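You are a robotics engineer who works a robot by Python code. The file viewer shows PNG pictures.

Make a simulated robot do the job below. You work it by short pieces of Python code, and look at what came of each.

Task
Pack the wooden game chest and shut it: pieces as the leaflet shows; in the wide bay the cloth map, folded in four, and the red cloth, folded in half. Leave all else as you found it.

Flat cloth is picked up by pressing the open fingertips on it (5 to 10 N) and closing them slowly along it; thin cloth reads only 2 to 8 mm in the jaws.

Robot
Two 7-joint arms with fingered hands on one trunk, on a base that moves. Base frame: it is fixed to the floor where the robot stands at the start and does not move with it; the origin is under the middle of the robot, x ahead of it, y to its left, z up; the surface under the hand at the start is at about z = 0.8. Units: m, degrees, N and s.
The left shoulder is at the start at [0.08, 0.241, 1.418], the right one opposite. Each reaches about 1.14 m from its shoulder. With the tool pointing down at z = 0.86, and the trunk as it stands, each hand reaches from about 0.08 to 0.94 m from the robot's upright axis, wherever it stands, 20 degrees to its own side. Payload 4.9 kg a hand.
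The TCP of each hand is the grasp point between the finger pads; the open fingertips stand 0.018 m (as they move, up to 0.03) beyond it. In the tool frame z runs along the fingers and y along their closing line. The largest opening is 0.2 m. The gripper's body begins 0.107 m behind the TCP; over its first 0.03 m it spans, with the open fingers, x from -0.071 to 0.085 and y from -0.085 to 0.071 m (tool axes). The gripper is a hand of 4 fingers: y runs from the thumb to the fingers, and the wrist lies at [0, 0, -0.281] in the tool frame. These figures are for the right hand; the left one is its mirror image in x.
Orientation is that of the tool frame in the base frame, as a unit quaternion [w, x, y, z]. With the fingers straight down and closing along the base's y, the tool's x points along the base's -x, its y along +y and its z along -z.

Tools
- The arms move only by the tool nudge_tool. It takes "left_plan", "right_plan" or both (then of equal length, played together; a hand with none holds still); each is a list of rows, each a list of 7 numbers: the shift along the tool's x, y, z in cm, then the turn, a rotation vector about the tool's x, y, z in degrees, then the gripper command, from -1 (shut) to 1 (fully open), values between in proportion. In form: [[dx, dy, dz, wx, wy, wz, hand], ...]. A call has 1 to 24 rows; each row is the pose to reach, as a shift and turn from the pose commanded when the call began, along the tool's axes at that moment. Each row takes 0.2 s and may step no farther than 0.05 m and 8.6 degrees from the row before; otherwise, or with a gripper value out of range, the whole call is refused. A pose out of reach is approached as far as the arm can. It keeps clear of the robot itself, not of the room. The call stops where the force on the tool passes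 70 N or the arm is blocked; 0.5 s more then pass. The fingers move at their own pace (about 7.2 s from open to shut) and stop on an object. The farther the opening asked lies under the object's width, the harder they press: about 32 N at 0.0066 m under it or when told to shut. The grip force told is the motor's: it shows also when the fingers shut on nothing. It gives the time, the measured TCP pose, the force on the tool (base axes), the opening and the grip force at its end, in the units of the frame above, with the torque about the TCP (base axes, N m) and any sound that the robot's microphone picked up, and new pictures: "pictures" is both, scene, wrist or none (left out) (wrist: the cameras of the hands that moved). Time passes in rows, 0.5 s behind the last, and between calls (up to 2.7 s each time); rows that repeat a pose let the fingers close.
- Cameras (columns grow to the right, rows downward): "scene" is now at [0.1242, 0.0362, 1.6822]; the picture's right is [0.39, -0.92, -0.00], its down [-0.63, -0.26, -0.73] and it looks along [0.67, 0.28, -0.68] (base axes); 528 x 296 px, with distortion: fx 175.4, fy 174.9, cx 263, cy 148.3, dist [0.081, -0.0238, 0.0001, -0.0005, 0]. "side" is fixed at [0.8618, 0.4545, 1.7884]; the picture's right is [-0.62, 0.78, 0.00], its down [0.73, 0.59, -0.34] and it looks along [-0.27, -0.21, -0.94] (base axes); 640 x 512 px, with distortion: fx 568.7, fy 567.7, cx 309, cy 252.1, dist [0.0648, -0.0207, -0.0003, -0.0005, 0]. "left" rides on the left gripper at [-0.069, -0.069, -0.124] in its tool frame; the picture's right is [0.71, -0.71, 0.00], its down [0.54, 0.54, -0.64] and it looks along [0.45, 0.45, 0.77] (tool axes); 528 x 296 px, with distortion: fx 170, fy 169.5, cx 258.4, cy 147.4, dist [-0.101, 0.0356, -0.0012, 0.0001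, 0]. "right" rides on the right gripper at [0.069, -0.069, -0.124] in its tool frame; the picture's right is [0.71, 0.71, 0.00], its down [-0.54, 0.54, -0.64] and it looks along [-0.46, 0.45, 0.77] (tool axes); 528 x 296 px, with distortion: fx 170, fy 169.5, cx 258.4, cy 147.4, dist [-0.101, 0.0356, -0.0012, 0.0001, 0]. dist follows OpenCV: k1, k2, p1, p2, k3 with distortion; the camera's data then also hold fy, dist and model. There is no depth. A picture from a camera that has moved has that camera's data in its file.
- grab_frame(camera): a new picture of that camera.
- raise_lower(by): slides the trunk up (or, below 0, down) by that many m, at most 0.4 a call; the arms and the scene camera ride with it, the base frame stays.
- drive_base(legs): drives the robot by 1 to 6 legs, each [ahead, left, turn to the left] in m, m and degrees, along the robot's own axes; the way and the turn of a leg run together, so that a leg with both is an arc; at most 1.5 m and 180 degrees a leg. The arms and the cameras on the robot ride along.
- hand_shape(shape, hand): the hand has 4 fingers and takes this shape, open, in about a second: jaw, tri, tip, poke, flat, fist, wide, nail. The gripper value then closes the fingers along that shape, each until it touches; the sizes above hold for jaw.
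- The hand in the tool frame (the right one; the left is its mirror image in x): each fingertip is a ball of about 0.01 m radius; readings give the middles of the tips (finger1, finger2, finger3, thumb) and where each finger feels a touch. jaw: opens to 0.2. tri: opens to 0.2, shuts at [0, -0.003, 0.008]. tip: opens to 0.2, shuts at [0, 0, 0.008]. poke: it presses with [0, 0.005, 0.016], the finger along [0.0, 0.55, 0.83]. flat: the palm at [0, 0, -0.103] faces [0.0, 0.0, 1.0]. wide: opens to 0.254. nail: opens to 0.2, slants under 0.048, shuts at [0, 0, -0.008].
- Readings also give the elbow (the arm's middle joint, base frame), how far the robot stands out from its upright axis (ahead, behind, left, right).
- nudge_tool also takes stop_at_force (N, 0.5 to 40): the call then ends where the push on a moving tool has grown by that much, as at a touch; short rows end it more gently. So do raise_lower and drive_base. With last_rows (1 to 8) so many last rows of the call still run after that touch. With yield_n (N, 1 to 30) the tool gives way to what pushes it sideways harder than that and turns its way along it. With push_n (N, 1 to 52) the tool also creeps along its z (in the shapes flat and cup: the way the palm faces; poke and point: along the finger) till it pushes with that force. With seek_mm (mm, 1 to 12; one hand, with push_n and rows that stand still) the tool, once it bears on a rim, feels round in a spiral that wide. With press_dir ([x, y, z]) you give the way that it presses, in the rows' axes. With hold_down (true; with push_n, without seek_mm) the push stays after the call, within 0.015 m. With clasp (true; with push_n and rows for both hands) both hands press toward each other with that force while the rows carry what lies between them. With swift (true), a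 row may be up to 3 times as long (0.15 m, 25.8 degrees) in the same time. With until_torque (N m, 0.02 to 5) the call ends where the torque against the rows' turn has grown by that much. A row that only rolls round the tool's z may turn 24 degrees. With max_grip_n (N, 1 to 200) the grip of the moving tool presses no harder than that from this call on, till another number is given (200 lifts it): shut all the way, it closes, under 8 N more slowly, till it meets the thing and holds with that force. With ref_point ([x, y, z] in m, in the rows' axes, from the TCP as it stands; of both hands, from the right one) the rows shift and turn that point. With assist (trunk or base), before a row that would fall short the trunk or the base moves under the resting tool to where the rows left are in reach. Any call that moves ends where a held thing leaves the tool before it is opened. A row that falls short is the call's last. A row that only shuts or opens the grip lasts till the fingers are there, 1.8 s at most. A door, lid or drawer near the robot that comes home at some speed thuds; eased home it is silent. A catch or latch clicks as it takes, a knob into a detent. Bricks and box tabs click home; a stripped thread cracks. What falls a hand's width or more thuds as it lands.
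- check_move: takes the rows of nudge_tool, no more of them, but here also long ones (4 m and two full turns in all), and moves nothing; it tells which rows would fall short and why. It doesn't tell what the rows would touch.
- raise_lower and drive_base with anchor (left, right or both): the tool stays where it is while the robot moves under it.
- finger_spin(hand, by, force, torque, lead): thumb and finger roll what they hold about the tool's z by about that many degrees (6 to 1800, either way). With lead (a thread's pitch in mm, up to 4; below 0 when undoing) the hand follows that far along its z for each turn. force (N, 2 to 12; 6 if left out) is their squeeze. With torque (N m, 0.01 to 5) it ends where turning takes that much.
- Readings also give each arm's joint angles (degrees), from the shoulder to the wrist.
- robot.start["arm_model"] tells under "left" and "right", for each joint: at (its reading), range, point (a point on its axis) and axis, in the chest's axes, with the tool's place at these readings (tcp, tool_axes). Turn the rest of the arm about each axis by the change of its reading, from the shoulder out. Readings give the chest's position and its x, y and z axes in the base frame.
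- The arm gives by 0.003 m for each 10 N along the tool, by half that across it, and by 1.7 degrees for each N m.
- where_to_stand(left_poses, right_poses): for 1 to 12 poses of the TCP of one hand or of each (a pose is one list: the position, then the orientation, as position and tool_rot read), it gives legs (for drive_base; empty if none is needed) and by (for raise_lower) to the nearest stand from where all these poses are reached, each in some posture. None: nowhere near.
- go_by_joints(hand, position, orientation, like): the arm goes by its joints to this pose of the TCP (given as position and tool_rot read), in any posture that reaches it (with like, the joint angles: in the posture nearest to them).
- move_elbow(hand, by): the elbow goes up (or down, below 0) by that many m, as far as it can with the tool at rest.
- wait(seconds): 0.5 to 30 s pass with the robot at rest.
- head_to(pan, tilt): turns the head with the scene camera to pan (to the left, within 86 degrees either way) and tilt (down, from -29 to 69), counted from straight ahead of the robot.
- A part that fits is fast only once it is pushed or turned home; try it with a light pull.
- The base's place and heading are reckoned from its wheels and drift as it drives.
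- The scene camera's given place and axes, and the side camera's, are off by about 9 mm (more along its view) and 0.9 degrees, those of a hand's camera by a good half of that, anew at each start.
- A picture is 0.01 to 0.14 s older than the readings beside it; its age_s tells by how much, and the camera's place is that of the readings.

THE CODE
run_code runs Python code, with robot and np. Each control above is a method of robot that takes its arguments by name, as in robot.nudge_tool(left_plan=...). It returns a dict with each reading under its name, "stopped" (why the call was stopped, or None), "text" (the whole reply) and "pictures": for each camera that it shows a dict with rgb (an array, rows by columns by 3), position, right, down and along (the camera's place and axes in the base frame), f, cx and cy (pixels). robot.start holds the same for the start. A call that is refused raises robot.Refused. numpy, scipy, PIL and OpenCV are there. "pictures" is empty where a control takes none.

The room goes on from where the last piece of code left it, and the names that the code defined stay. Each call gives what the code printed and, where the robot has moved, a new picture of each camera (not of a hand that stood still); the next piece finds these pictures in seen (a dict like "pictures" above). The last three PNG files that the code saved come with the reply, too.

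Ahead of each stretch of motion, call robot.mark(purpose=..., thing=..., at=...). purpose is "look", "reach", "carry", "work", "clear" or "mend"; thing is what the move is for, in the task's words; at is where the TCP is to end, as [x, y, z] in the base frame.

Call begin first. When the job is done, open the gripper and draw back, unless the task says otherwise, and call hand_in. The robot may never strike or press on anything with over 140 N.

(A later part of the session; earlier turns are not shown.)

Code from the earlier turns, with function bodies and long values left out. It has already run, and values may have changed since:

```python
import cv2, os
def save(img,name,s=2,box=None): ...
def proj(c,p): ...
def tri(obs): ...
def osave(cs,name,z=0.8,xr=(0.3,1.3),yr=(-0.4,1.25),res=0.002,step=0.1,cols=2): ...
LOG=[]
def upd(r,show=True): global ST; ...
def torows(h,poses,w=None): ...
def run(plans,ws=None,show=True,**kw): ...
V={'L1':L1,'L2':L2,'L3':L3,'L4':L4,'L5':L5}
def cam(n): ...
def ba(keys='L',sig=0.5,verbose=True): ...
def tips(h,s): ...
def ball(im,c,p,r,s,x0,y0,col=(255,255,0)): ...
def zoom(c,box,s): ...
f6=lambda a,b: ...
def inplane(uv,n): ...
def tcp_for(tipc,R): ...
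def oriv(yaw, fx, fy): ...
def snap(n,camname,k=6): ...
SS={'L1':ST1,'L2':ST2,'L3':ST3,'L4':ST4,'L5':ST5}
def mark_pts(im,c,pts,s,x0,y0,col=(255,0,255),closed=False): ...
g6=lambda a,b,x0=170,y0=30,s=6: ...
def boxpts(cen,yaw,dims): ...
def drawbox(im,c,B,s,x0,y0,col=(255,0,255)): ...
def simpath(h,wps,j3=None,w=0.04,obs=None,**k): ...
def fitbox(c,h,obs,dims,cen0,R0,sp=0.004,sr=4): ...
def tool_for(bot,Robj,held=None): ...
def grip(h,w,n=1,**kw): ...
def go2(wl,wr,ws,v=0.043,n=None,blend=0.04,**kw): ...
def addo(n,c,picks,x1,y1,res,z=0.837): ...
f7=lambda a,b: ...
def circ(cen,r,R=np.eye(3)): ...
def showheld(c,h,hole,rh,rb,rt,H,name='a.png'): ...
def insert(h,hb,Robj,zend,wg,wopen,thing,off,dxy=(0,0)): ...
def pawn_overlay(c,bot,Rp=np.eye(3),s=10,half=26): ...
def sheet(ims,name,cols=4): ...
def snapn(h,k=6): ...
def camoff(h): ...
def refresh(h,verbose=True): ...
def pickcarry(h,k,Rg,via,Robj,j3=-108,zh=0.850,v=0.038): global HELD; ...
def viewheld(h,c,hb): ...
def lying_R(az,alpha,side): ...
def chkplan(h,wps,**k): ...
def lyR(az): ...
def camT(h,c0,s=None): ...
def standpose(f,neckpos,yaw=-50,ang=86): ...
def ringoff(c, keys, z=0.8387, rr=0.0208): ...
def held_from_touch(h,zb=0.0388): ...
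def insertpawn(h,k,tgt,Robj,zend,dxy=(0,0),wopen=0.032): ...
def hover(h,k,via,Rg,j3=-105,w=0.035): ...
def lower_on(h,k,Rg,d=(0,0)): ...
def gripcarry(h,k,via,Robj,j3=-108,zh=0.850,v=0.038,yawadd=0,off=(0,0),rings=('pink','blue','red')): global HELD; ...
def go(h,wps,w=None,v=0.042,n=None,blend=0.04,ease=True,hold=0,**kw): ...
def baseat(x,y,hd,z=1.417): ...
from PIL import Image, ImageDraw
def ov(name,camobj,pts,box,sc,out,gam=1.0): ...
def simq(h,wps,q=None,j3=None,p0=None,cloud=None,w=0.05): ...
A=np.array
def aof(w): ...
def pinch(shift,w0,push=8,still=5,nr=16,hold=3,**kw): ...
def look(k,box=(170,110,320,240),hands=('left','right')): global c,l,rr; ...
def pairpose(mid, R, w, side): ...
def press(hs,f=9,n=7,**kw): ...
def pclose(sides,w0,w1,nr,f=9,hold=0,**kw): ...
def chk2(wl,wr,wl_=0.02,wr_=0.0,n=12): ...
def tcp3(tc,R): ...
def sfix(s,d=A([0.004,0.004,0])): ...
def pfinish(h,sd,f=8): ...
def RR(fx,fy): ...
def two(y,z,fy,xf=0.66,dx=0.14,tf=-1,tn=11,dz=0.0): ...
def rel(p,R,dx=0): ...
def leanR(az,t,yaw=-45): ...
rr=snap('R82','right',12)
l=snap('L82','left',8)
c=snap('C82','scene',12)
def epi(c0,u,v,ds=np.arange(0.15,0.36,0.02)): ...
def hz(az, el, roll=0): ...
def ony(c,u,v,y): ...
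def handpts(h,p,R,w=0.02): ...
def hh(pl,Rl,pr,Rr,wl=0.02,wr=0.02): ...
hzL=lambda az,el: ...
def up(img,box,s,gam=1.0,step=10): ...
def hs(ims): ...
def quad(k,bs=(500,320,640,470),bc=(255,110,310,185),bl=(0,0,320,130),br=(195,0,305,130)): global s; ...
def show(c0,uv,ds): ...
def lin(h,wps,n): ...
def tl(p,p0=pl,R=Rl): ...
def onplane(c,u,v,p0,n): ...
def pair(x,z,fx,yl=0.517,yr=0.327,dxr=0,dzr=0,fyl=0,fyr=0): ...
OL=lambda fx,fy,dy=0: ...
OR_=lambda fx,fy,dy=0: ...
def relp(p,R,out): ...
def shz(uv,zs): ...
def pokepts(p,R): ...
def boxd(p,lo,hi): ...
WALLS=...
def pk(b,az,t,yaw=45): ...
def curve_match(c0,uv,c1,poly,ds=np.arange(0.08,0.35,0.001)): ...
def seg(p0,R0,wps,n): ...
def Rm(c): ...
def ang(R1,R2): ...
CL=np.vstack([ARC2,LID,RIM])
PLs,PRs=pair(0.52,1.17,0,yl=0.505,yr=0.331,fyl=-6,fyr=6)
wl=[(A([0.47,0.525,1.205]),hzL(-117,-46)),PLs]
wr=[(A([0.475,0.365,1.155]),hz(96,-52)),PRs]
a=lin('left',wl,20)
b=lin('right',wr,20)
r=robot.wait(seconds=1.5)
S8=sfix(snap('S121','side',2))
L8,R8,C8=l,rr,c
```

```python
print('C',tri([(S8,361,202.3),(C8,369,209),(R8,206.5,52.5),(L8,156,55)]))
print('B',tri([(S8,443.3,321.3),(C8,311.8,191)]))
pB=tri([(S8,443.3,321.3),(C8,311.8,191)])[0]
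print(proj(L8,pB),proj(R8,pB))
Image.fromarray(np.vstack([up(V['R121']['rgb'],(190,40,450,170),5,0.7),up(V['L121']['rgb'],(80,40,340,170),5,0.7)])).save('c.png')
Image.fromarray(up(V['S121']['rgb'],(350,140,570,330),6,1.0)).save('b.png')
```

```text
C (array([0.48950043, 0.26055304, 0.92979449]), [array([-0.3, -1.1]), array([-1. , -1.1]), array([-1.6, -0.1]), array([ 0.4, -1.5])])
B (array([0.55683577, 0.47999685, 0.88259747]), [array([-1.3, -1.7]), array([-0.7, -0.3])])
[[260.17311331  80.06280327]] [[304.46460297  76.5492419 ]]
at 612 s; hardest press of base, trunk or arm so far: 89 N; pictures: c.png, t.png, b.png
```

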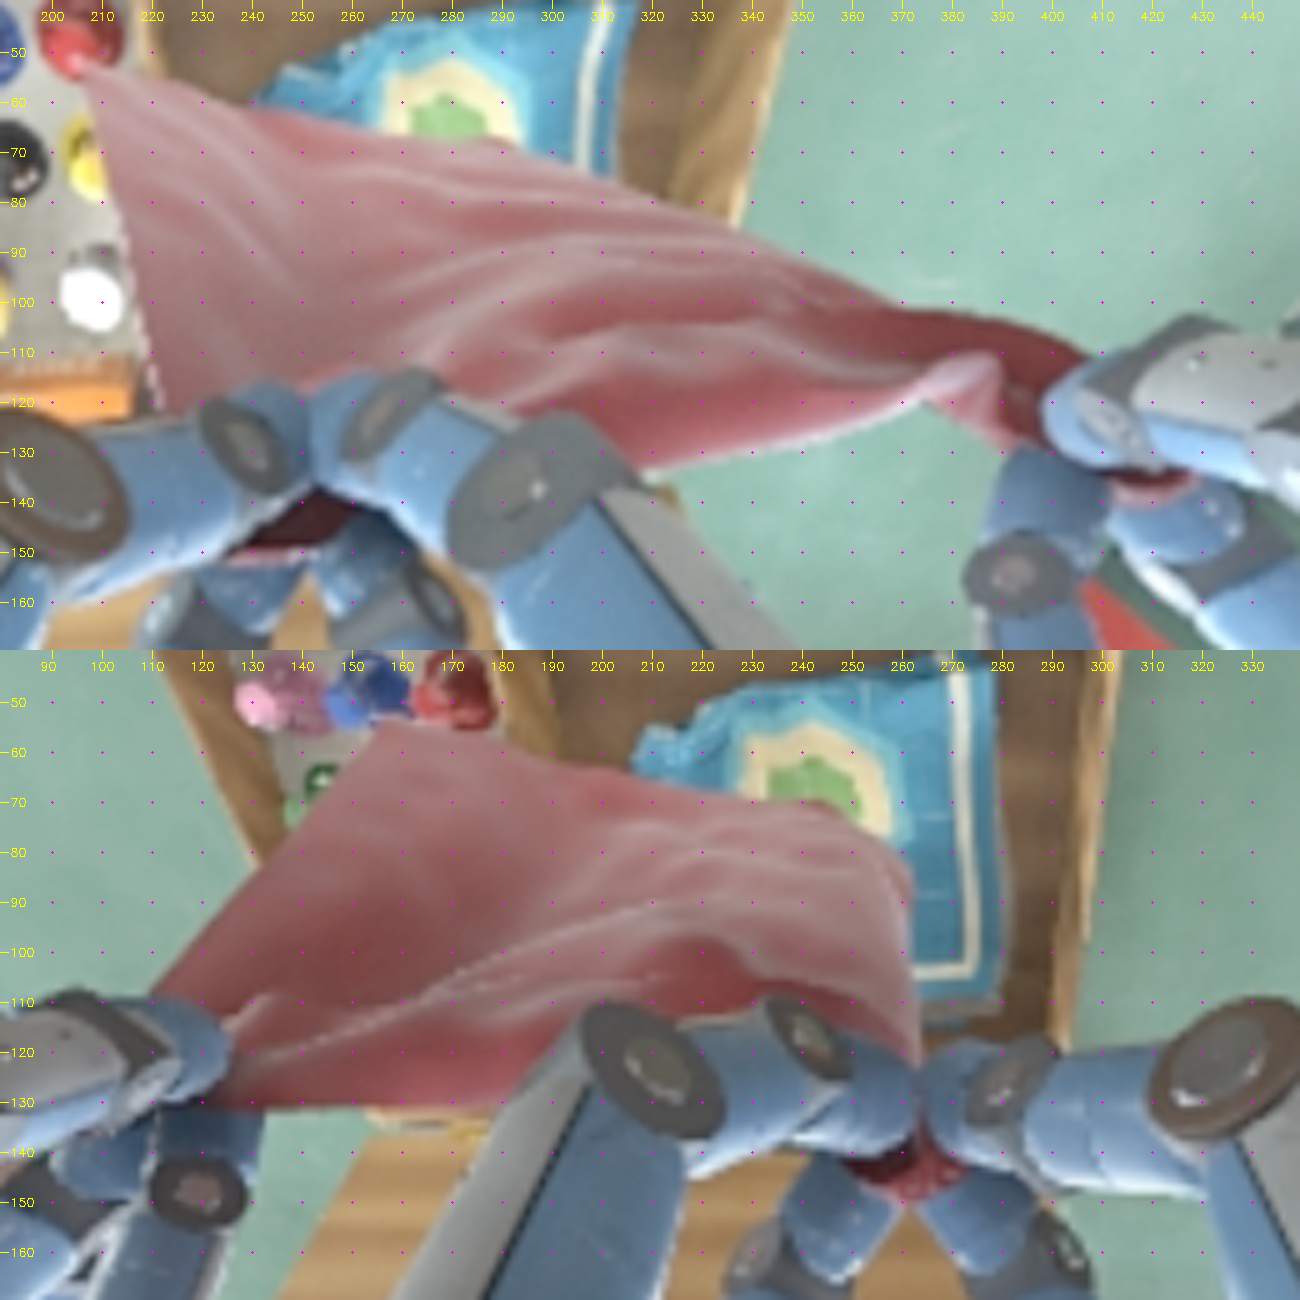

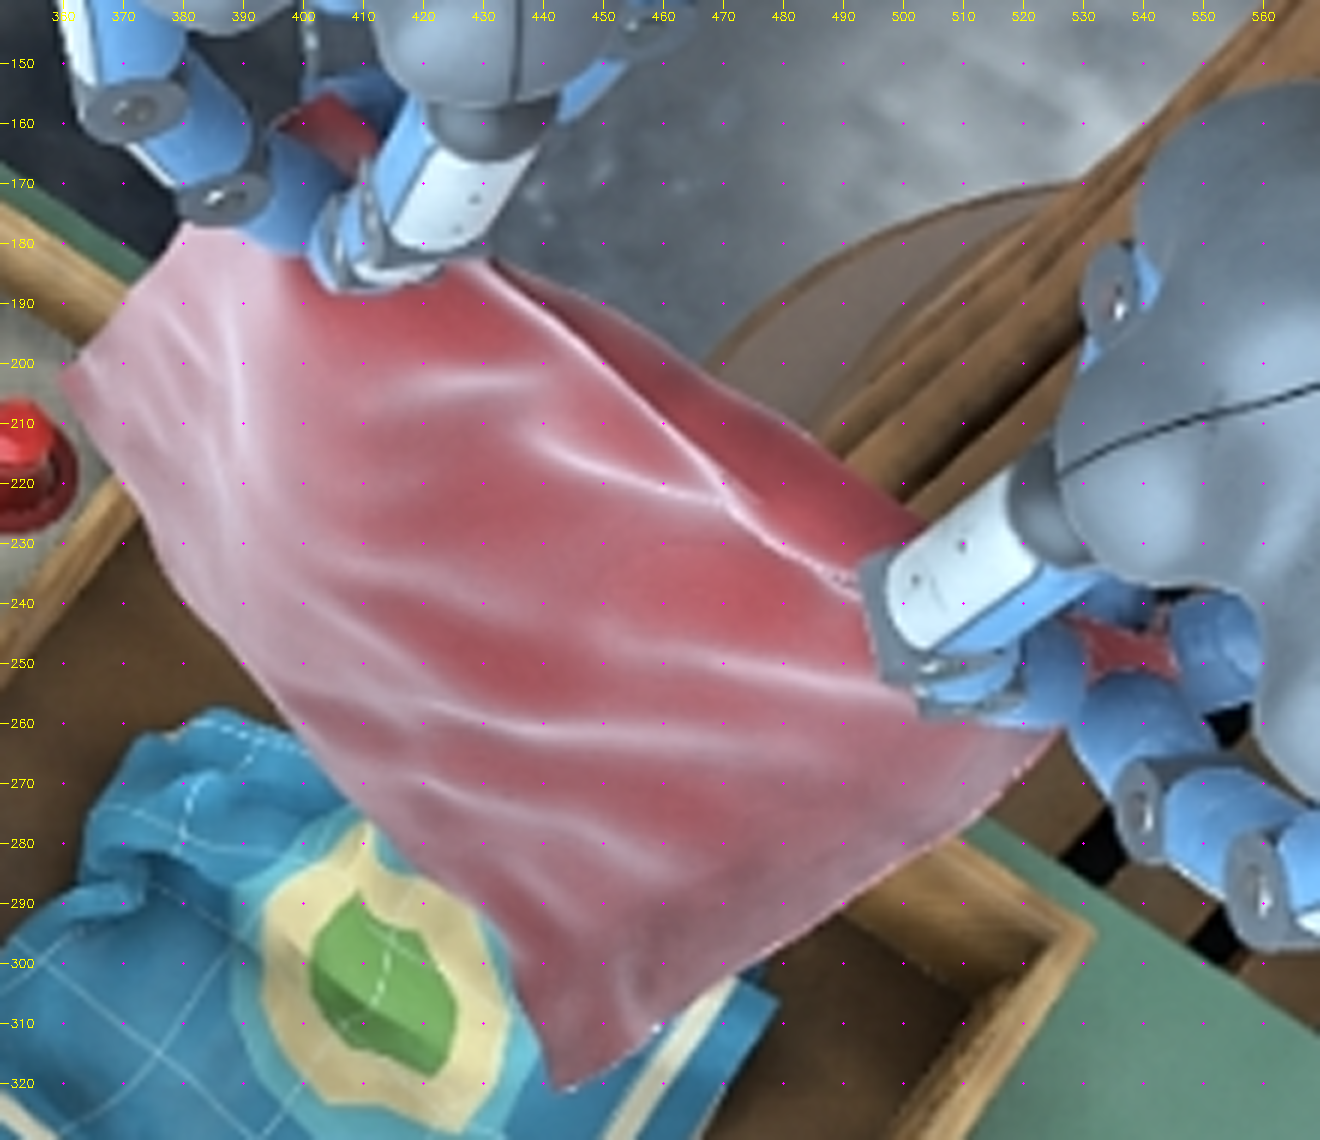

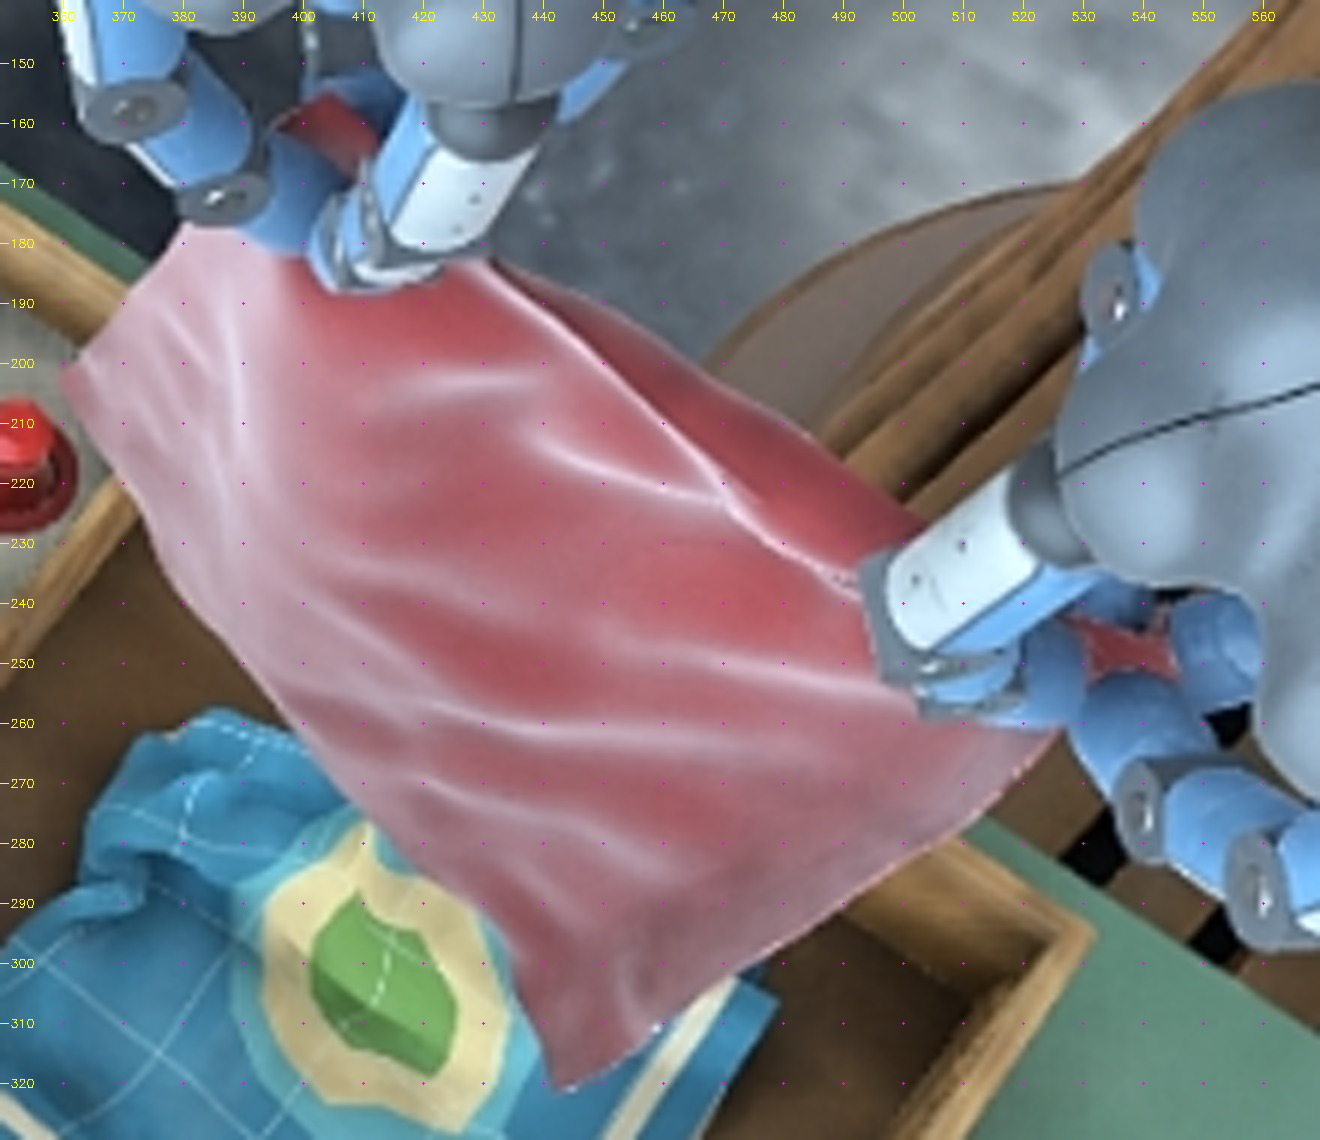

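```python
ks=[k for k in V if k[0]=='S']
print(ks[-45:])
ims=[]
sel=[k for k in ks if k[1:].isdigit() and 84<=int(k[1:])<=108]
for k in sel[:20]:
    im=cv2.resize(np.ascontiguousarray(V[k]['rgb'][200:460,290:560]).astype(np.uint8),None,fx=1.3,fy=1.3,interpolation=cv2.INTER_CUBIC)
    cv2.putText(im,k,(5,20),0,0.7,(255,255,0),2); ims.append(im)
while len(ims)%5: ims.append(ims[0]*0)
Image.fromarray(np.vstack([np.hstack(ims[i:i+5]) for i in range(0,len(ims),5)])).save('a.png')
```

```text
['S59', 'S60', 'S61', 'S62', 'S63', 'S64', 'S65', 'S66', 'S67', 'S68', 'S69', 'S70', 'S71', 'S72', 'S73', 'S83', 'S87', 'S88', 'S89', 'S90', 'S91', 'S92', 'S93', 'S95', 'S96', 'S97', 'S98', 'S100', 'S101', 'S105', 'S106', 'S107', 'S108', 'S109', 'S111', 'S112', 'S113', 'S114', 'S115', 'S116', 'S117', 'S118', 'S119', 'S120', 'S121']
at 612 s; hardest press of base, trunk or arm so far: 89 N; pictures: a.png
```

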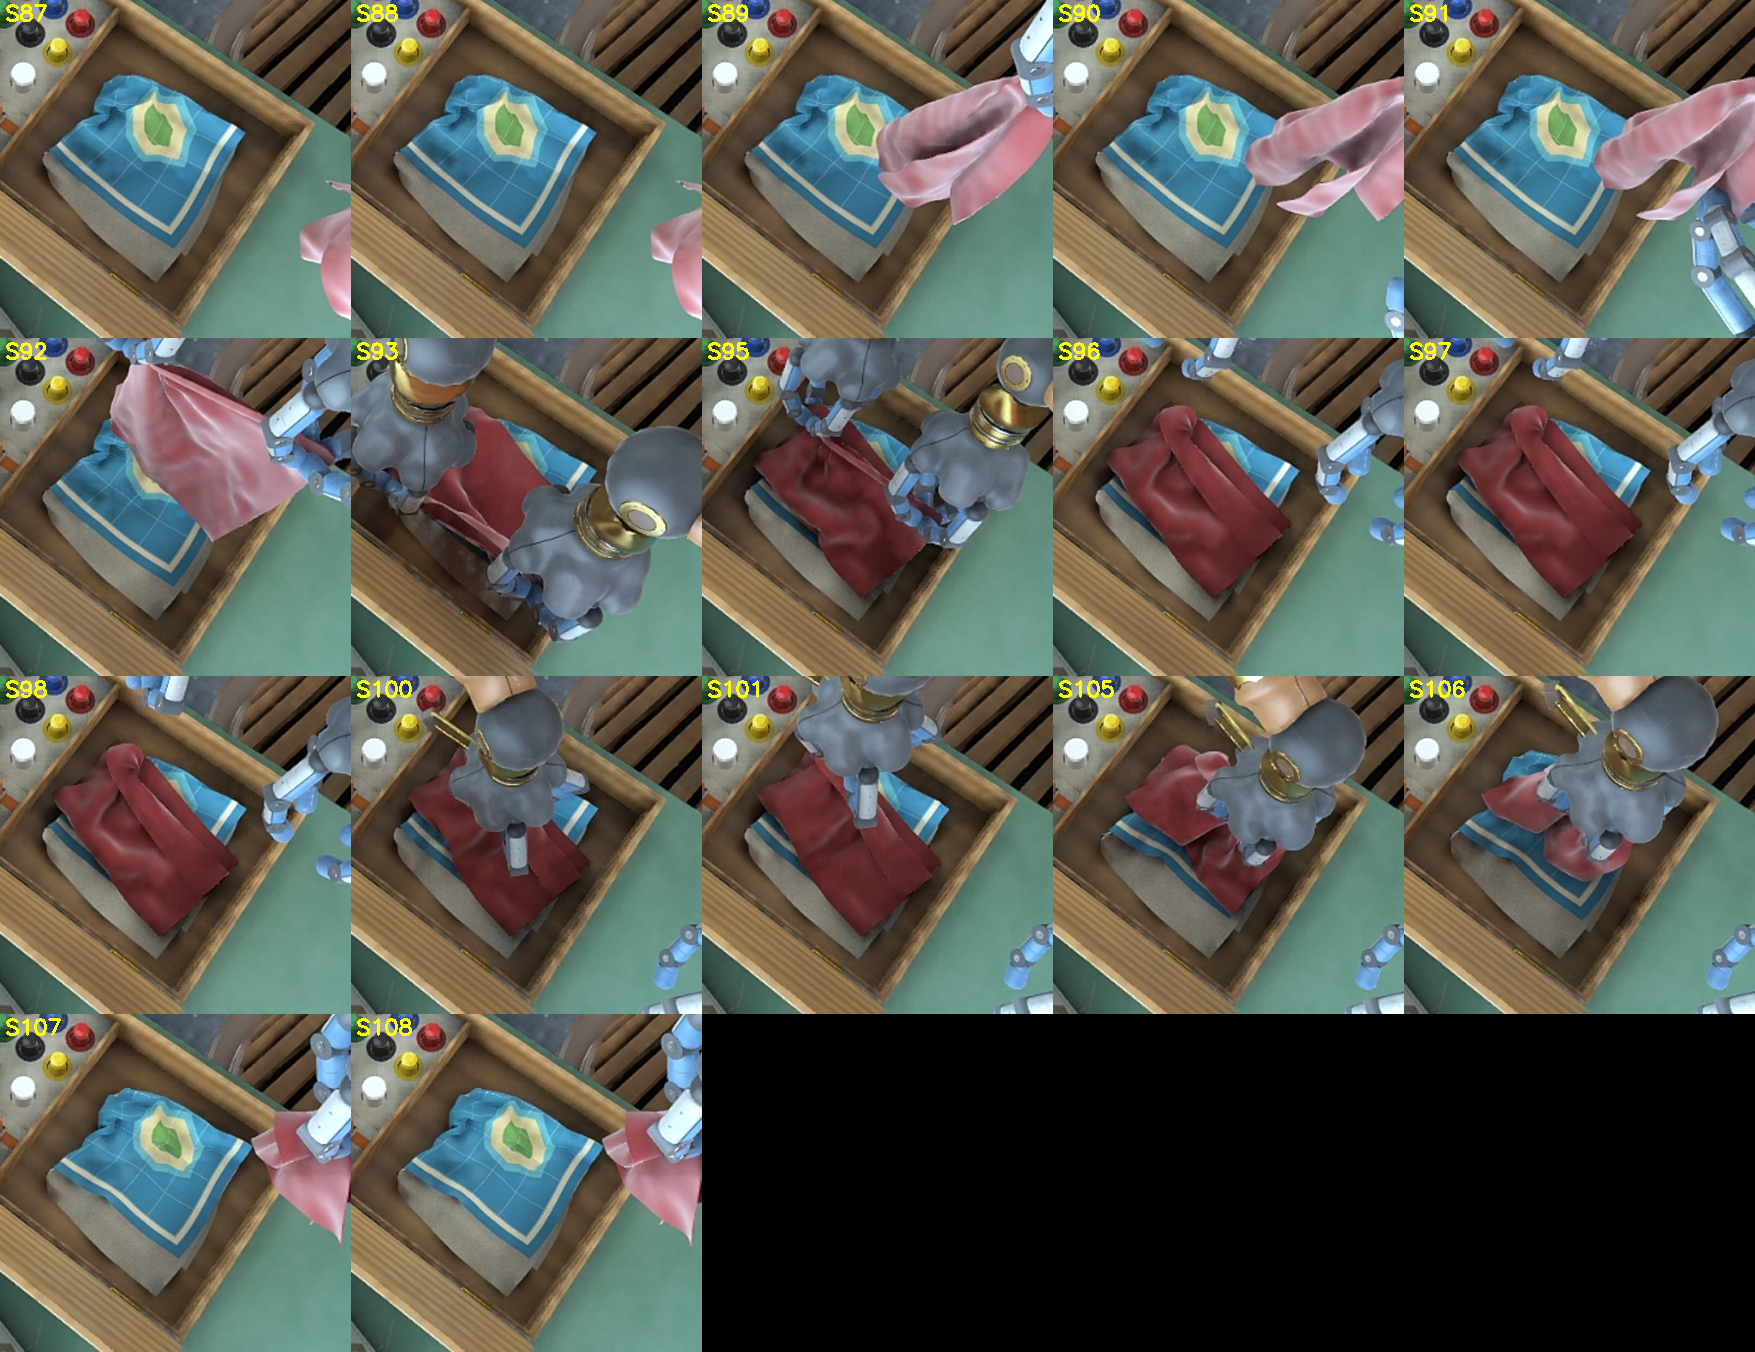

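```python
osave([sfix(cam('S95')),sfix(cam('S97'))],'a.png',z=0.835,xr=(0.42,0.76),yr=(0.26,0.60),res=0.0005,step=0.05)
Image.fromarray(hs([up(V['S95']['rgb'],(320,230,500,420),4,0.6),up(V['S97']['rgb'],(320,230,500,420),4,0.6)])).save('b.png')
for k in ['S93','S95']: print(k,SS[k]['left_position'],SS[k]['right_position'])
```

```text
S93 [0.6837, 0.5163, 0.9821] [0.6835, 0.3261, 0.9717]
S95 [0.5615, 0.5178, 0.8786] [0.5364, 0.3314, 0.8726]
at 612 s; hardest press of base, trunk or arm so far: 89 N; pictures: a.png, t.png, b.png
```

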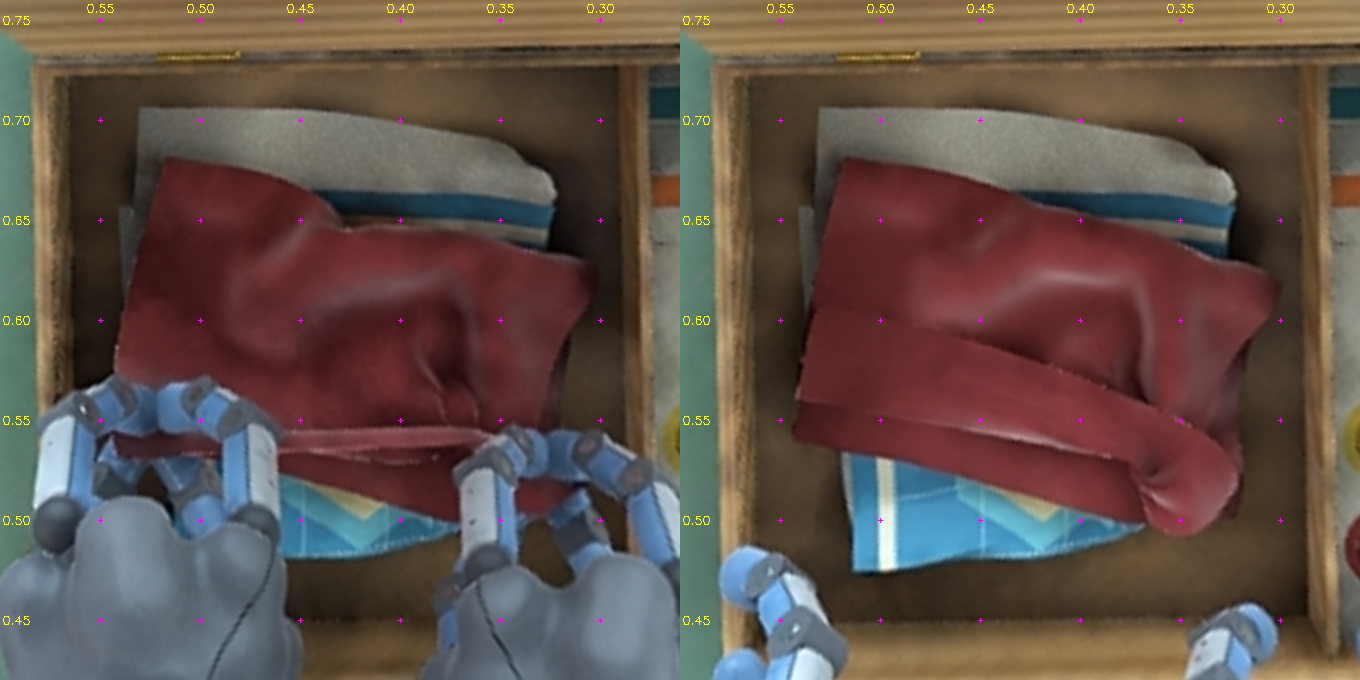

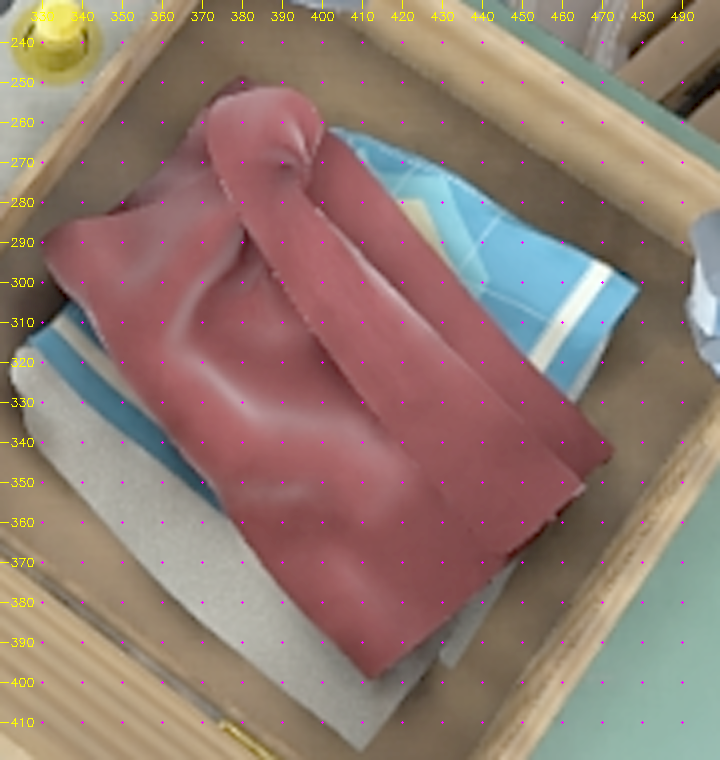

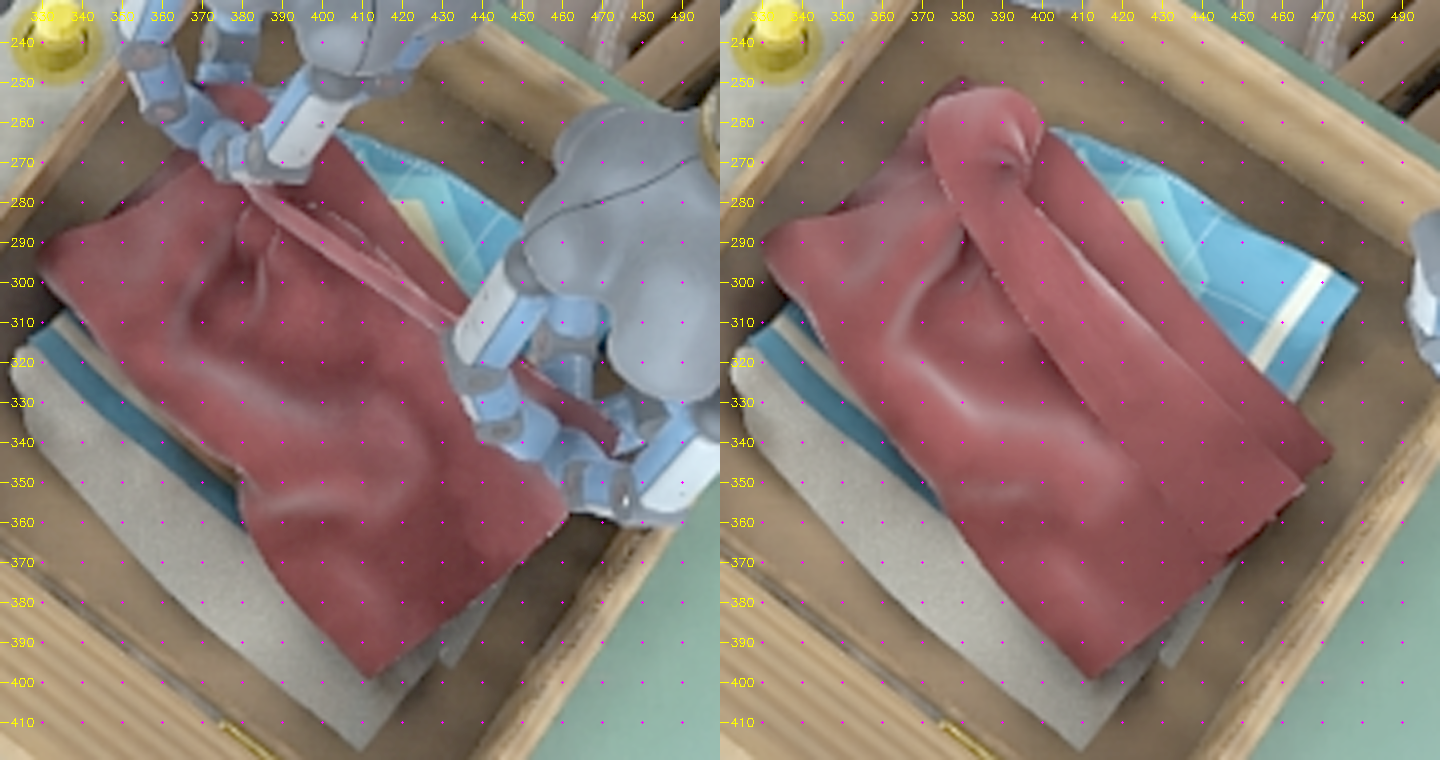

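```python
print(WALLS)
import re
def g(t,k):
    m=re.search(k+r': (.*)',t); return m.group(1) if m else None
for t in LOG:
    c_=float(g(t,'clock') or 0)
    for h in ('left','right'):
        p=g(t,h+'_position')
        if p and c_>250:
            p=eval(p)
            if p[2]<0.83: print(c_,h,p,g(t,h+'_width'),g(t,h+'_grip_force'),g(t,h+'_contact_force'),g(t,h+'_shape'))
```

```text
{'front': ([0.433, 0.114, 0.8], [0.444, 0.577, 0.879]), 'left': ([0.433, 0.566, 0.8], [0.746, 0.577, 0.879]), 'div': ([0.433, 0.275, 0.8], [0.746, 0.287, 0.872]), 'back': ([0.73, 0.114, 0.8], [0.746, 0.577, 0.879])}
252.3 left [0.6338, 0.9957, 0.8163] 0.0442 8.9 [0.5, -0.6, 0.6] jaw
252.3 right [0.6318, 0.676, 0.8228] 0.0552 0.2 [-1.3, 1.5, 17.1] jaw
257.4 left [0.6338, 0.9954, 0.8167] 0.0238 25.1 [-1.8, -2.0, 5.5] jaw
257.4 right [0.6316, 0.6679, 0.8164] 0.0287 25.2 [-1.0, 1.3, 7.3] jaw
281.6 left [0.4362, 0.9943, 0.8266] 0.0196 11.2 [1.0, -2.3, 1.2] jaw
281.6 right [0.4602, 0.6712, 0.8278] 0.027 24.6 [0.6, -0.2, 2.3] jaw
284.9 left [0.4019, 1.0019, 0.8259] 0.0196 10.9 [0.3, -1.4, 0.9] jaw
284.9 right [0.4103, 0.6807, 0.8256] 0.027 25.0 [1.6, -0.3, 0.9] jaw
290.0 left [0.4017, 1.0018, 0.826] 0.0196 11.6 [0.7, -0.7, 0.8] jaw
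297.8 right [0.4096, 0.808, 0.8218] 0.0614 0.1 [0.0, 0.2, 2.6] jaw
304.4 right [0.4099, 0.808, 0.8152] 0.0258 25.0 [-0.6, -0.4, 7.6] jaw
306.4 left [0.5926, 0.8009, 0.8271] 0.1081 0.1 [-1.8, -2.2, 3.2] jaw
306.4 right [0.4089, 0.8082, 0.823] 0.0257 25.3 [0.1, 0.1, 1.1] jaw
308.0 left [0.5924, 0.8014, 0.8243] 0.1102 0.0 [-1.6, -1.5, 7.6] jaw
308.0 right [0.4087, 0.808, 0.8225] 0.0257 24.7 [0.1, -0.1, 1.0] jaw
312.5 left [0.5603, 0.8004, 0.8141] 0.0289 24.8 [1.6, -2.1, 8.9] jaw
312.5 right [0.4089, 0.8077, 0.8229] 0.0256 25.1 [0.0, -0.2, 1.2] jaw
328.8 left [0.5179, 0.7999, 0.8268] 0.0218 24.5 [0.7, -2.6, 1.1] jaw
328.8 right [0.4143, 0.8078, 0.8251] 0.0256 25.1 [0.5, 0.9, 1.8] jaw
332.8 right [0.4144, 0.8077, 0.8252] 0.0256 24.8 [0.5, 1.0, 1.8] jaw
335.0 left [0.5915, 0.8029, 0.8275] 0.1073 0.1 [0.7, -1.9, 0.2] jaw
335.0 right [0.4144, 0.8077, 0.8251] 0.0256 24.9 [0.3, 0.8, 1.8] jaw
336.2 left [0.5922, 0.8036, 0.8236] 0.1077 0.1 [-0.6, -1.6, 7.5] jaw
336.2 right [0.4142, 0.8077, 0.8251] 0.0256 25.2 [0.3, 0.7, 2.0] jaw
338.3 left [0.5806, 0.8059, 0.8204] 0.0629 0.1 [1.6, -2.4, 8.7] jaw
338.3 right [0.4142, 0.8076, 0.8252] 0.0256 24.8 [0.3, 0.7, 2.0] jaw
342.6 left [0.6044, 0.8042, 0.8261] 0.1345 0.1 [0.0, -0.9, 1.7] jaw
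344.1 left [0.6045, 0.8039, 0.8235] 0.1343 0.0 [-0.7, -1.5, 7.6] jaw
346.7 left [0.5879, 0.8048, 0.8213] 0.0785 0.1 [2.3, -1.0, 6.7] jaw
350.3 left [0.5651, 0.8072, 0.816] 0.0268 25.3 [0.3, -0.4, 8.9] jaw
395.4 left [0.9999, 0.7048, 0.8247] 0.0 24.8 [-0.9, -1.8, 5.4] jaw
542.7 right [0.5417, 0.4665, 0.8268] 0.0317 25.4 [4.0, -0.9, 9.9] jaw
at 612 s; hardest press of base, trunk or arm so far: 89 N; pictures: none, as the robot has not moved
```

```python
for t in LOG:
    c_=float(g(t,'clock') or 0)
    if 240<c_<262 or 380<c_<440 or 530<c_<575:
        print(c_,*[(h[0],g(t,h+'_position'),g(t,h+'_width'),g(t,h+'_grip_force'),g(t,h+'_contact_force')) for h in ('left','right')])
print([k for k in V if k[0]=='C'][-60:])
```

```text
240.5 ('l', '[0.6233, 1.0556, 0.8287]', '0.1196', '0.0', '[0.6, -0.4, 1.3]') ('r', '[0.6321, 0.6951, 0.828]', '0.1191', '0.1', '[0.9, 0.3, 1.2]')
242.4 ('l', '[0.6235, 1.0553, 0.8255]', '0.1195', '0.1', '[-0.4, -2.2, 8.1]') ('r', '[0.6326, 0.6959, 0.8254]', '0.1194', '0.1', '[0.1, -0.8, 8.6]')
245.3 ('l', '[0.6229, 1.0359, 0.8201]', '0.0528', '0.1', '[1.0, 1.2, 11.1]') ('r', '[0.6318, 0.6764, 0.8214]', '0.0546', '0.0', '[0.1, 1.9, 15.2]')
248.1 ('l', '[0.6345, 1.0139, 0.8257]', '0.1048', '0.1', '[0.7, -1.1, 4.6]') ('r', '[0.6323, 0.6767, 0.8228]', '0.0564', '0.1', '[-0.5, 3.1, 17.1]')
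249.8 ('l', '[0.6341, 1.0143, 0.8254]', '0.1046', '0.1', '[-0.7, -0.1, 8.7]') ('r', '[0.6319, 0.6763, 0.8226]', '0.0563', '0.2', '[-0.8, 2.2, 16.7]')
252.3 ('l', '[0.6338, 0.9957, 0.8163]', '0.0442', '8.9', '[0.5, -0.6, 0.6]') ('r', '[0.6318, 0.676, 0.8228]', '0.0552', '0.2', '[-1.3, 1.5, 17.1]')
257.4 ('l', '[0.6338, 0.9954, 0.8167]', '0.0238', '25.1', '[-1.8, -2.0, 5.5]') ('r', '[0.6316, 0.6679, 0.8164]', '0.0287', '25.2', '[-1.0, 1.3, 7.3]')
380.9 ('l', '[0.664, 0.3663, 0.9635]', '0.0595', '0.0', '[0.8, -3.6, -0.3]') ('r', '[0.5054, 0.3666, 0.9635]', '0.0607', '0.1', '[-0.6, 0.0, 0.7]')
386.0 ('l', '[0.9368, 0.7937, 0.9692]', '0.1194', '0.0', '[-0.2, -1.8, 1.2]') ('r', '[0.5008, 0.6401, 0.9989]', '0.0607', '0.0', '[-0.1, -0.9, 0.3]')
388.1 ('l', '[0.9821, 0.7005, 0.8925]', '0.0605', '0.0', '[-0.8, -1.1, 0.7]') ('r', '[0.5008, 0.6397, 0.9984]', '0.0607', '0.1', '[0.1, -0.8, 0.4]')
390.4 ('l', '[0.9971, 0.7061, 0.8345]', '0.0605', '0.0', '[0.5, -3.4, 0.0]') ('r', '[0.5008, 0.6397, 0.9984]', '0.0607', '0.0', '[0.3, -0.8, 0.7]')
395.4 ('l', '[0.9999, 0.7048, 0.8247]', '0.0', '24.8', '[-0.9, -1.8, 5.4]') ('r', '[0.5004, 0.6393, 0.9987]', '0.0607', '0.1', '[0.2, -1.0, 0.8]')
397.8 ('l', '[0.9869, 0.7174, 0.883]', '0.0', '3.3', '[-1.5, -3.2, 0.9]') ('r', '[0.5009, 0.6395, 0.9984]', '0.0607', '0.1', '[0.4, -1.4, 1.2]')
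400.6 ('l', '[0.8941, 0.836, 0.9022]', '0.0745', '0.1', '[-0.4, -3.9, -0.2]') ('r', '[0.5009, 0.6401, 0.9984]', '0.0607', '0.1', '[0.4, -1.0, 1.2]')
402.2 ('l', '[0.9006, 0.8253, 0.8402]', '0.0676', '0.0', '[0.2, -1.8, 1.4]') ('r', '[0.5008, 0.6398, 0.9984]', '0.0607', '0.1', '[0.1, -0.9, 1.3]')
405.9 ('l', '[0.9007, 0.8257, 0.8398]', '0.0262', '25.2', '[-0.1, -1.5, 1.5]') ('r', '[0.5008, 0.6398, 0.9984]', '0.0607', '0.0', '[0.2, -0.9, 1.2]')
410.7 ('l', '[0.6609, 0.8483, 1.2405]', '0.0225', '25.6', '[-0.1, -1.7, 0.8]') ('r', '[0.5009, 0.6406, 0.9983]', '0.0607', '0.0', '[0.1, -0.6, 1.9]')
415.9 ('l', '[0.6603, 0.8476, 1.2409]', '0.0225', '25.1', '[0.6, -1.8, 0.7]') ('r', '[0.6072, 0.6949, 1.149]', '0.0808', '0.0', '[1.5, -2.4, -0.8]')
418.1 ('l', '[0.6602, 0.8478, 1.241]', '0.0225', '25.1', '[0.9, -1.9, 0.8]') ('r', '[0.6547, 0.707, 1.0397]', '0.0808', '0.1', '[2.5, -1.6, 0.7]')
420.4 ('l', '[0.653, 0.8328, 1.2567]', '0.0225', '25.0', '[-0.2, -2.3, 1.6]') ('r', '[0.6504, 0.7118, 1.0431]', '0.0744', '0.1', '[3.2, -2.1, 1.5]')
430.5 ('l', '[0.6535, 0.8321, 1.2563]', '0.0224', '25.1', '[-0.1, -1.0, 1.8]') ('r', '[0.6326, 0.7952, 0.9927]', '0.0799', '0.1', '[0.3, -1.5, 3.7]')
437.2 ('l', '[0.6533, 0.8339, 1.2561]', '0.0224', '24.5', '[-0.3, -2.1, 0.2]') ('r', '[0.7065, 0.8267, 1.0004]', '0.0117', '24.8', '[1.0, -1.0, 2.9]')
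530.1 ('l', '[0.6515, 0.6997, 0.9296]', '0.0539', '0.0', '[-0.4, -2.3, 0.1]') ('r', '[0.5476, 0.4845, 0.84]', '0.0', '24.9', '[0.7, -0.4, 1.9]')
536.6 ('l', '[0.6514, 0.6997, 0.9297]', '0.0539', '0.1', '[-0.4, -2.3, 0.1]') ('r', '[0.5657, 0.4784, 0.8699]', '0.0698', '0.0', '[-0.7, 0.2, 1.4]')
537.7 ('l', '[0.6513, 0.6996, 0.9298]', '0.0539', '0.1', '[-1.1, -2.2, -1.0]') ('r', '[0.5604, 0.4614, 0.8357]', '0.0698', '0.1', '[-0.2, -0.2, 1.4]')
539.4 ('l', '[0.6513, 0.6998, 0.9296]', '0.0539', '0.0', '[-1.1, -2.2, -1.1]') ('r', '[0.5606, 0.4615, 0.8305]', '0.07', '0.0', '[-0.4, 0.0, 7.4]')
542.7 ('l', '[0.6513, 0.6998, 0.9297]', '0.0539', '0.1', '[-1.0, -2.3, -1.1]') ('r', '[0.5417, 0.4665, 0.8268]', '0.0317', '25.4', '[4.0, -0.9, 9.9]')
544.4 ('l', '[0.6515, 0.6996, 0.9296]', '0.0539', '0.1', '[-1.1, -2.2, -1.1]') ('r', '[0.5467, 0.4668, 0.8808]', '0.0277', '25.3', '[0.4, -0.3, 0.7]')
546.0 ('l', '[0.6514, 0.6995, 0.9297]', '0.0539', '0.0', '[-0.7, -2.6, -1.2]') ('r', '[0.5655, 0.4542, 0.9429]', '0.0276', '24.5', '[-0.7, 0.4, 0.2]')
553.3 ('l', '[0.6003, 0.6999, 1.0999]', '0.0595', '0.1', '[0.9, -3.5, -2.4]') ('r', '[0.5801, 0.5406, 1.2399]', '0.026', '25.2', '[0.4, -0.9, 0.5]')
556.9 ('l', '[0.5876, 0.6715, 1.1682]', '0.0771', '0.1', '[1.5, -4.1, -3.4]') ('r', '[0.5802, 0.5403, 1.2398]', '0.026', '24.8', '[0.4, -0.9, 0.4]')
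561.6 ('l', '[0.5855, 0.6158, 1.1965]', '0.022', '25.2', '[1.6, -2.7, -1.9]') ('r', '[0.5802, 0.5402, 1.2397]', '0.0259', '24.9', '[0.4, -0.8, 0.2]')
569.1 ('l', '[0.5856, 0.7305, 1.2302]', '0.0216', '24.8', '[1.1, -2.9, -2.3]') ('r', '[0.633, 0.4737, 0.8896]', '0.1088', '0.0', '[0.0, -1.0, 1.8]')
['C57', 'C58', 'C59', 'C60', 'C62', 'C63', 'C65', 'C66', 'C67', 'C68', 'C69', 'C70', 'C71', 'C72', 'C73', 'C75', 'C76', 'C79', 'C80', 'C81', 'C82', 'C83', 'C84', 'C85', 'C86', 'C87', 'C88', 'C89', 'C90', 'C91', 'C92', 'C93', 'C94', 'C95', 'C96', 'C97', 'C98', 'C99', 'C100', 'C101', 'C102', 'C103', 'C104', 'C105', 'C106', 'C107', 'C108', 'C109', 'C110', 'C111', 'C112', 'C113', 'C114', 'C115', 'C116', 'C117', 'C118', 'C119', 'C120', 'C121']
at 612 s; hardest press of base, trunk or arm so far: 89 N; pictures: none, as the robot has not moved
```

```python
def pr2(xl,zl,xr,zr,fx,yl=0.885,yr=0.71,fy=6):
    return (A([xl,yl,zl]),oriv(-135,fx,-fy)),(A([xr,yr,zr]),oriv(-45,fx,fy))
W=[pr2(0.58,1.185,0.58,1.145,18,yl=0.66,yr=0.485),
   pr2(0.70,1.15,0.70,1.108,34,yl=0.85,yr=0.675),
   pr2(0.735,1.105,0.735,1.062,36),
   pr2(0.70,1.06,0.705,1.02,35),
   pr2(0.58,0.955,0.60,0.93,32),
   pr2(0.44,0.846,0.483,0.846,28)]
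wl=[w[0] for w in W]; wr=[w[1] for w in W]
a=lin('left',wl,18)
simq('left',[(x[0],x[1]) for x in a],cloud=CL); simq('right',wr,cloud=CL)
print([round(float(hh(*w[0],*w[1])),3) for w in W])
```

```text
[0.54  0.557 1.174] q [ 20. 106. -95. 118.  95. -72.  53.] elb [0.52 1.   1.53] wr [0.52 0.59 1.46] e 0.0 {}
[0.56  0.608 1.18 ] q [ 27. 108. -95. 124.  89. -71.  53.] elb [0.5  1.05 1.55] wr [0.51 0.64 1.46] e 0.0 {'up': 0.053, 'fore': 0.063}
[0.58  0.66  1.185] q [ 34. 109. -95. 129.  83. -69.  52.] elb [0.47 1.1  1.56] wr [0.5  0.7  1.45] e 0.0 {'up': 0.018, 'fore': 0.029}
[0.62  0.723 1.173] q [ 43. 108. -98. 131.  75. -66.  48.] elb [0.44 1.15 1.55] wr [0.51 0.76 1.43] e 0.0 {'up': -0.025, 'fore': -0.005}
[0.66  0.787 1.162] q [  50.  107. -101.  131.   67.  -61.   44.] elb [0.4  1.2  1.54] wr [0.53 0.82 1.41] e 0.0 {'up': -0.063, 'fore': -0.037}
[0.7  0.85 1.15] q [  57.  105. -104.  129.   59.  -56.   39.] elb [0.37 1.23 1.53] wr [0.55 0.89 1.39] e 0.0 {'up': -0.06, 'fore': -0.049}
[0.712 0.862 1.135] q [  58.  104. -105.  127.   56.  -54.   38.] elb [0.37 1.24 1.51] wr [0.56 0.9  1.37] e 0.0 {'up': -0.053, 'fore': -0.04}
[0.723 0.873 1.12 ] q [  58.  102. -107.  125.   54.  -53.   37.] elb [0.37 1.24 1.5 ] wr [0.56 0.91 1.35] e 0.0 {'up': -0.04, 'fore': -0.029}
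[0.735 0.885 1.105] q [  58.  101. -109.  123.   52.  -51.   36.] elb [0.37 1.25 1.49] wr [0.57 0.92 1.34] e 0.0 {'up': -0.027, 'fore': -0.018}
[0.723 0.885 1.09 ] q [  59.   99. -110.  125.   49.  -52.   37.] elb [0.36 1.25 1.48] wr [0.56 0.92 1.32] e 0.0 {'up': -0.016, 'fore': -0.006}
[0.712 0.885 1.075] q [  59.   98. -111.  126.   47.  -53.   38.] elb [0.36 1.25 1.46] wr [0.55 0.92 1.31] e 0.0 {'up': -0.005, 'fore': 0.005}
[0.7   0.885 1.06 ] q [  60.   96. -112.  127.   45.  -53.   39.] elb [0.36 1.26 1.45] wr [0.54 0.92 1.29] e 0.0 {'up': 0.006, 'fore': 0.016}
[0.66  0.885 1.025] q [  62.   93. -116.  130.   39.  -56.   42.] elb [0.35 1.27 1.42] wr [0.51 0.92 1.26] e 0.0 {'up': 0.035, 'fore': 0.045}
[0.62  0.885 0.99 ] q [  64.   89. -120.  134.   32.  -58.   44.] elb [0.33 1.28 1.39] wr [0.47 0.92 1.23] e 0.0 {'up': 0.069, 'fore': 0.079}
[0.58  0.885 0.955] q [  66.   86. -125.  136.   26.  -60.   45.] elb [0.31 1.28 1.36] wr [0.44 0.92 1.2 ] e 0.0 {}
[0.533 0.885 0.919] q [  69.   82. -131.  138.   19.  -61.   46.] elb [0.29 1.29 1.33] wr [0.39 0.92 1.16] e 0.0 {}
[0.487 0.885 0.882] q [  71.   78. -138.  139.   12.  -63.   47.] elb [0.26 1.29 1.3 ] wr [0.35 0.92 1.13] e 0.0 {}
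[0.44  0.885 0.846] q [  74.   75. -146.  138.    5.  -63.   48.] elb [0.24 1.29 1.27] wr [0.31 0.92 1.1 ] e 0.0 {}
[0.58  0.485 1.145] q [ 56.  94. -93. 138.  73. -77.  38.] elb [0.38 0.06 1.45] wr [0.49 0.46 1.41] e 0.0 {}
[0.7   0.675 1.108] q [  27.   89. -100.  120.   49.  -79.   52.] elb [0.52 0.24 1.4 ] wr [0.54 0.65 1.34] e 0.0 {'fing': 0.078}
[0.735 0.71  1.062] q [  22.   86. -103.  111.   43.  -76.   52.] elb [0.53 0.28 1.37] wr [0.56 0.69 1.29] e 0.0 {}
[0.705 0.71  1.02 ] q [  22.   82. -107.  113.   40.  -77.   55.] elb [0.52 0.28 1.34] wr [0.54 0.69 1.25] e 0.0 {}
[0.6  0.71 0.93] q [  21.   74. -115.  119.   30.  -81.   65.] elb [0.51 0.29 1.28] wr [0.44 0.69 1.17] e 0.0 {}
[0.483 0.71  0.846] q [  19.   65. -125.  122.   22.  -86.   73.] elb [0.49 0.31 1.21] wr [0.34 0.69 1.09] e 0.0 {'body': 0.079, 'fing': 0.079}
[0.063, 0.064, 0.064, 0.063, 0.062, 0.064]
at 612 s; hardest press of base, trunk or arm so far: 89 N; pictures: none, as the robot has not moved
```

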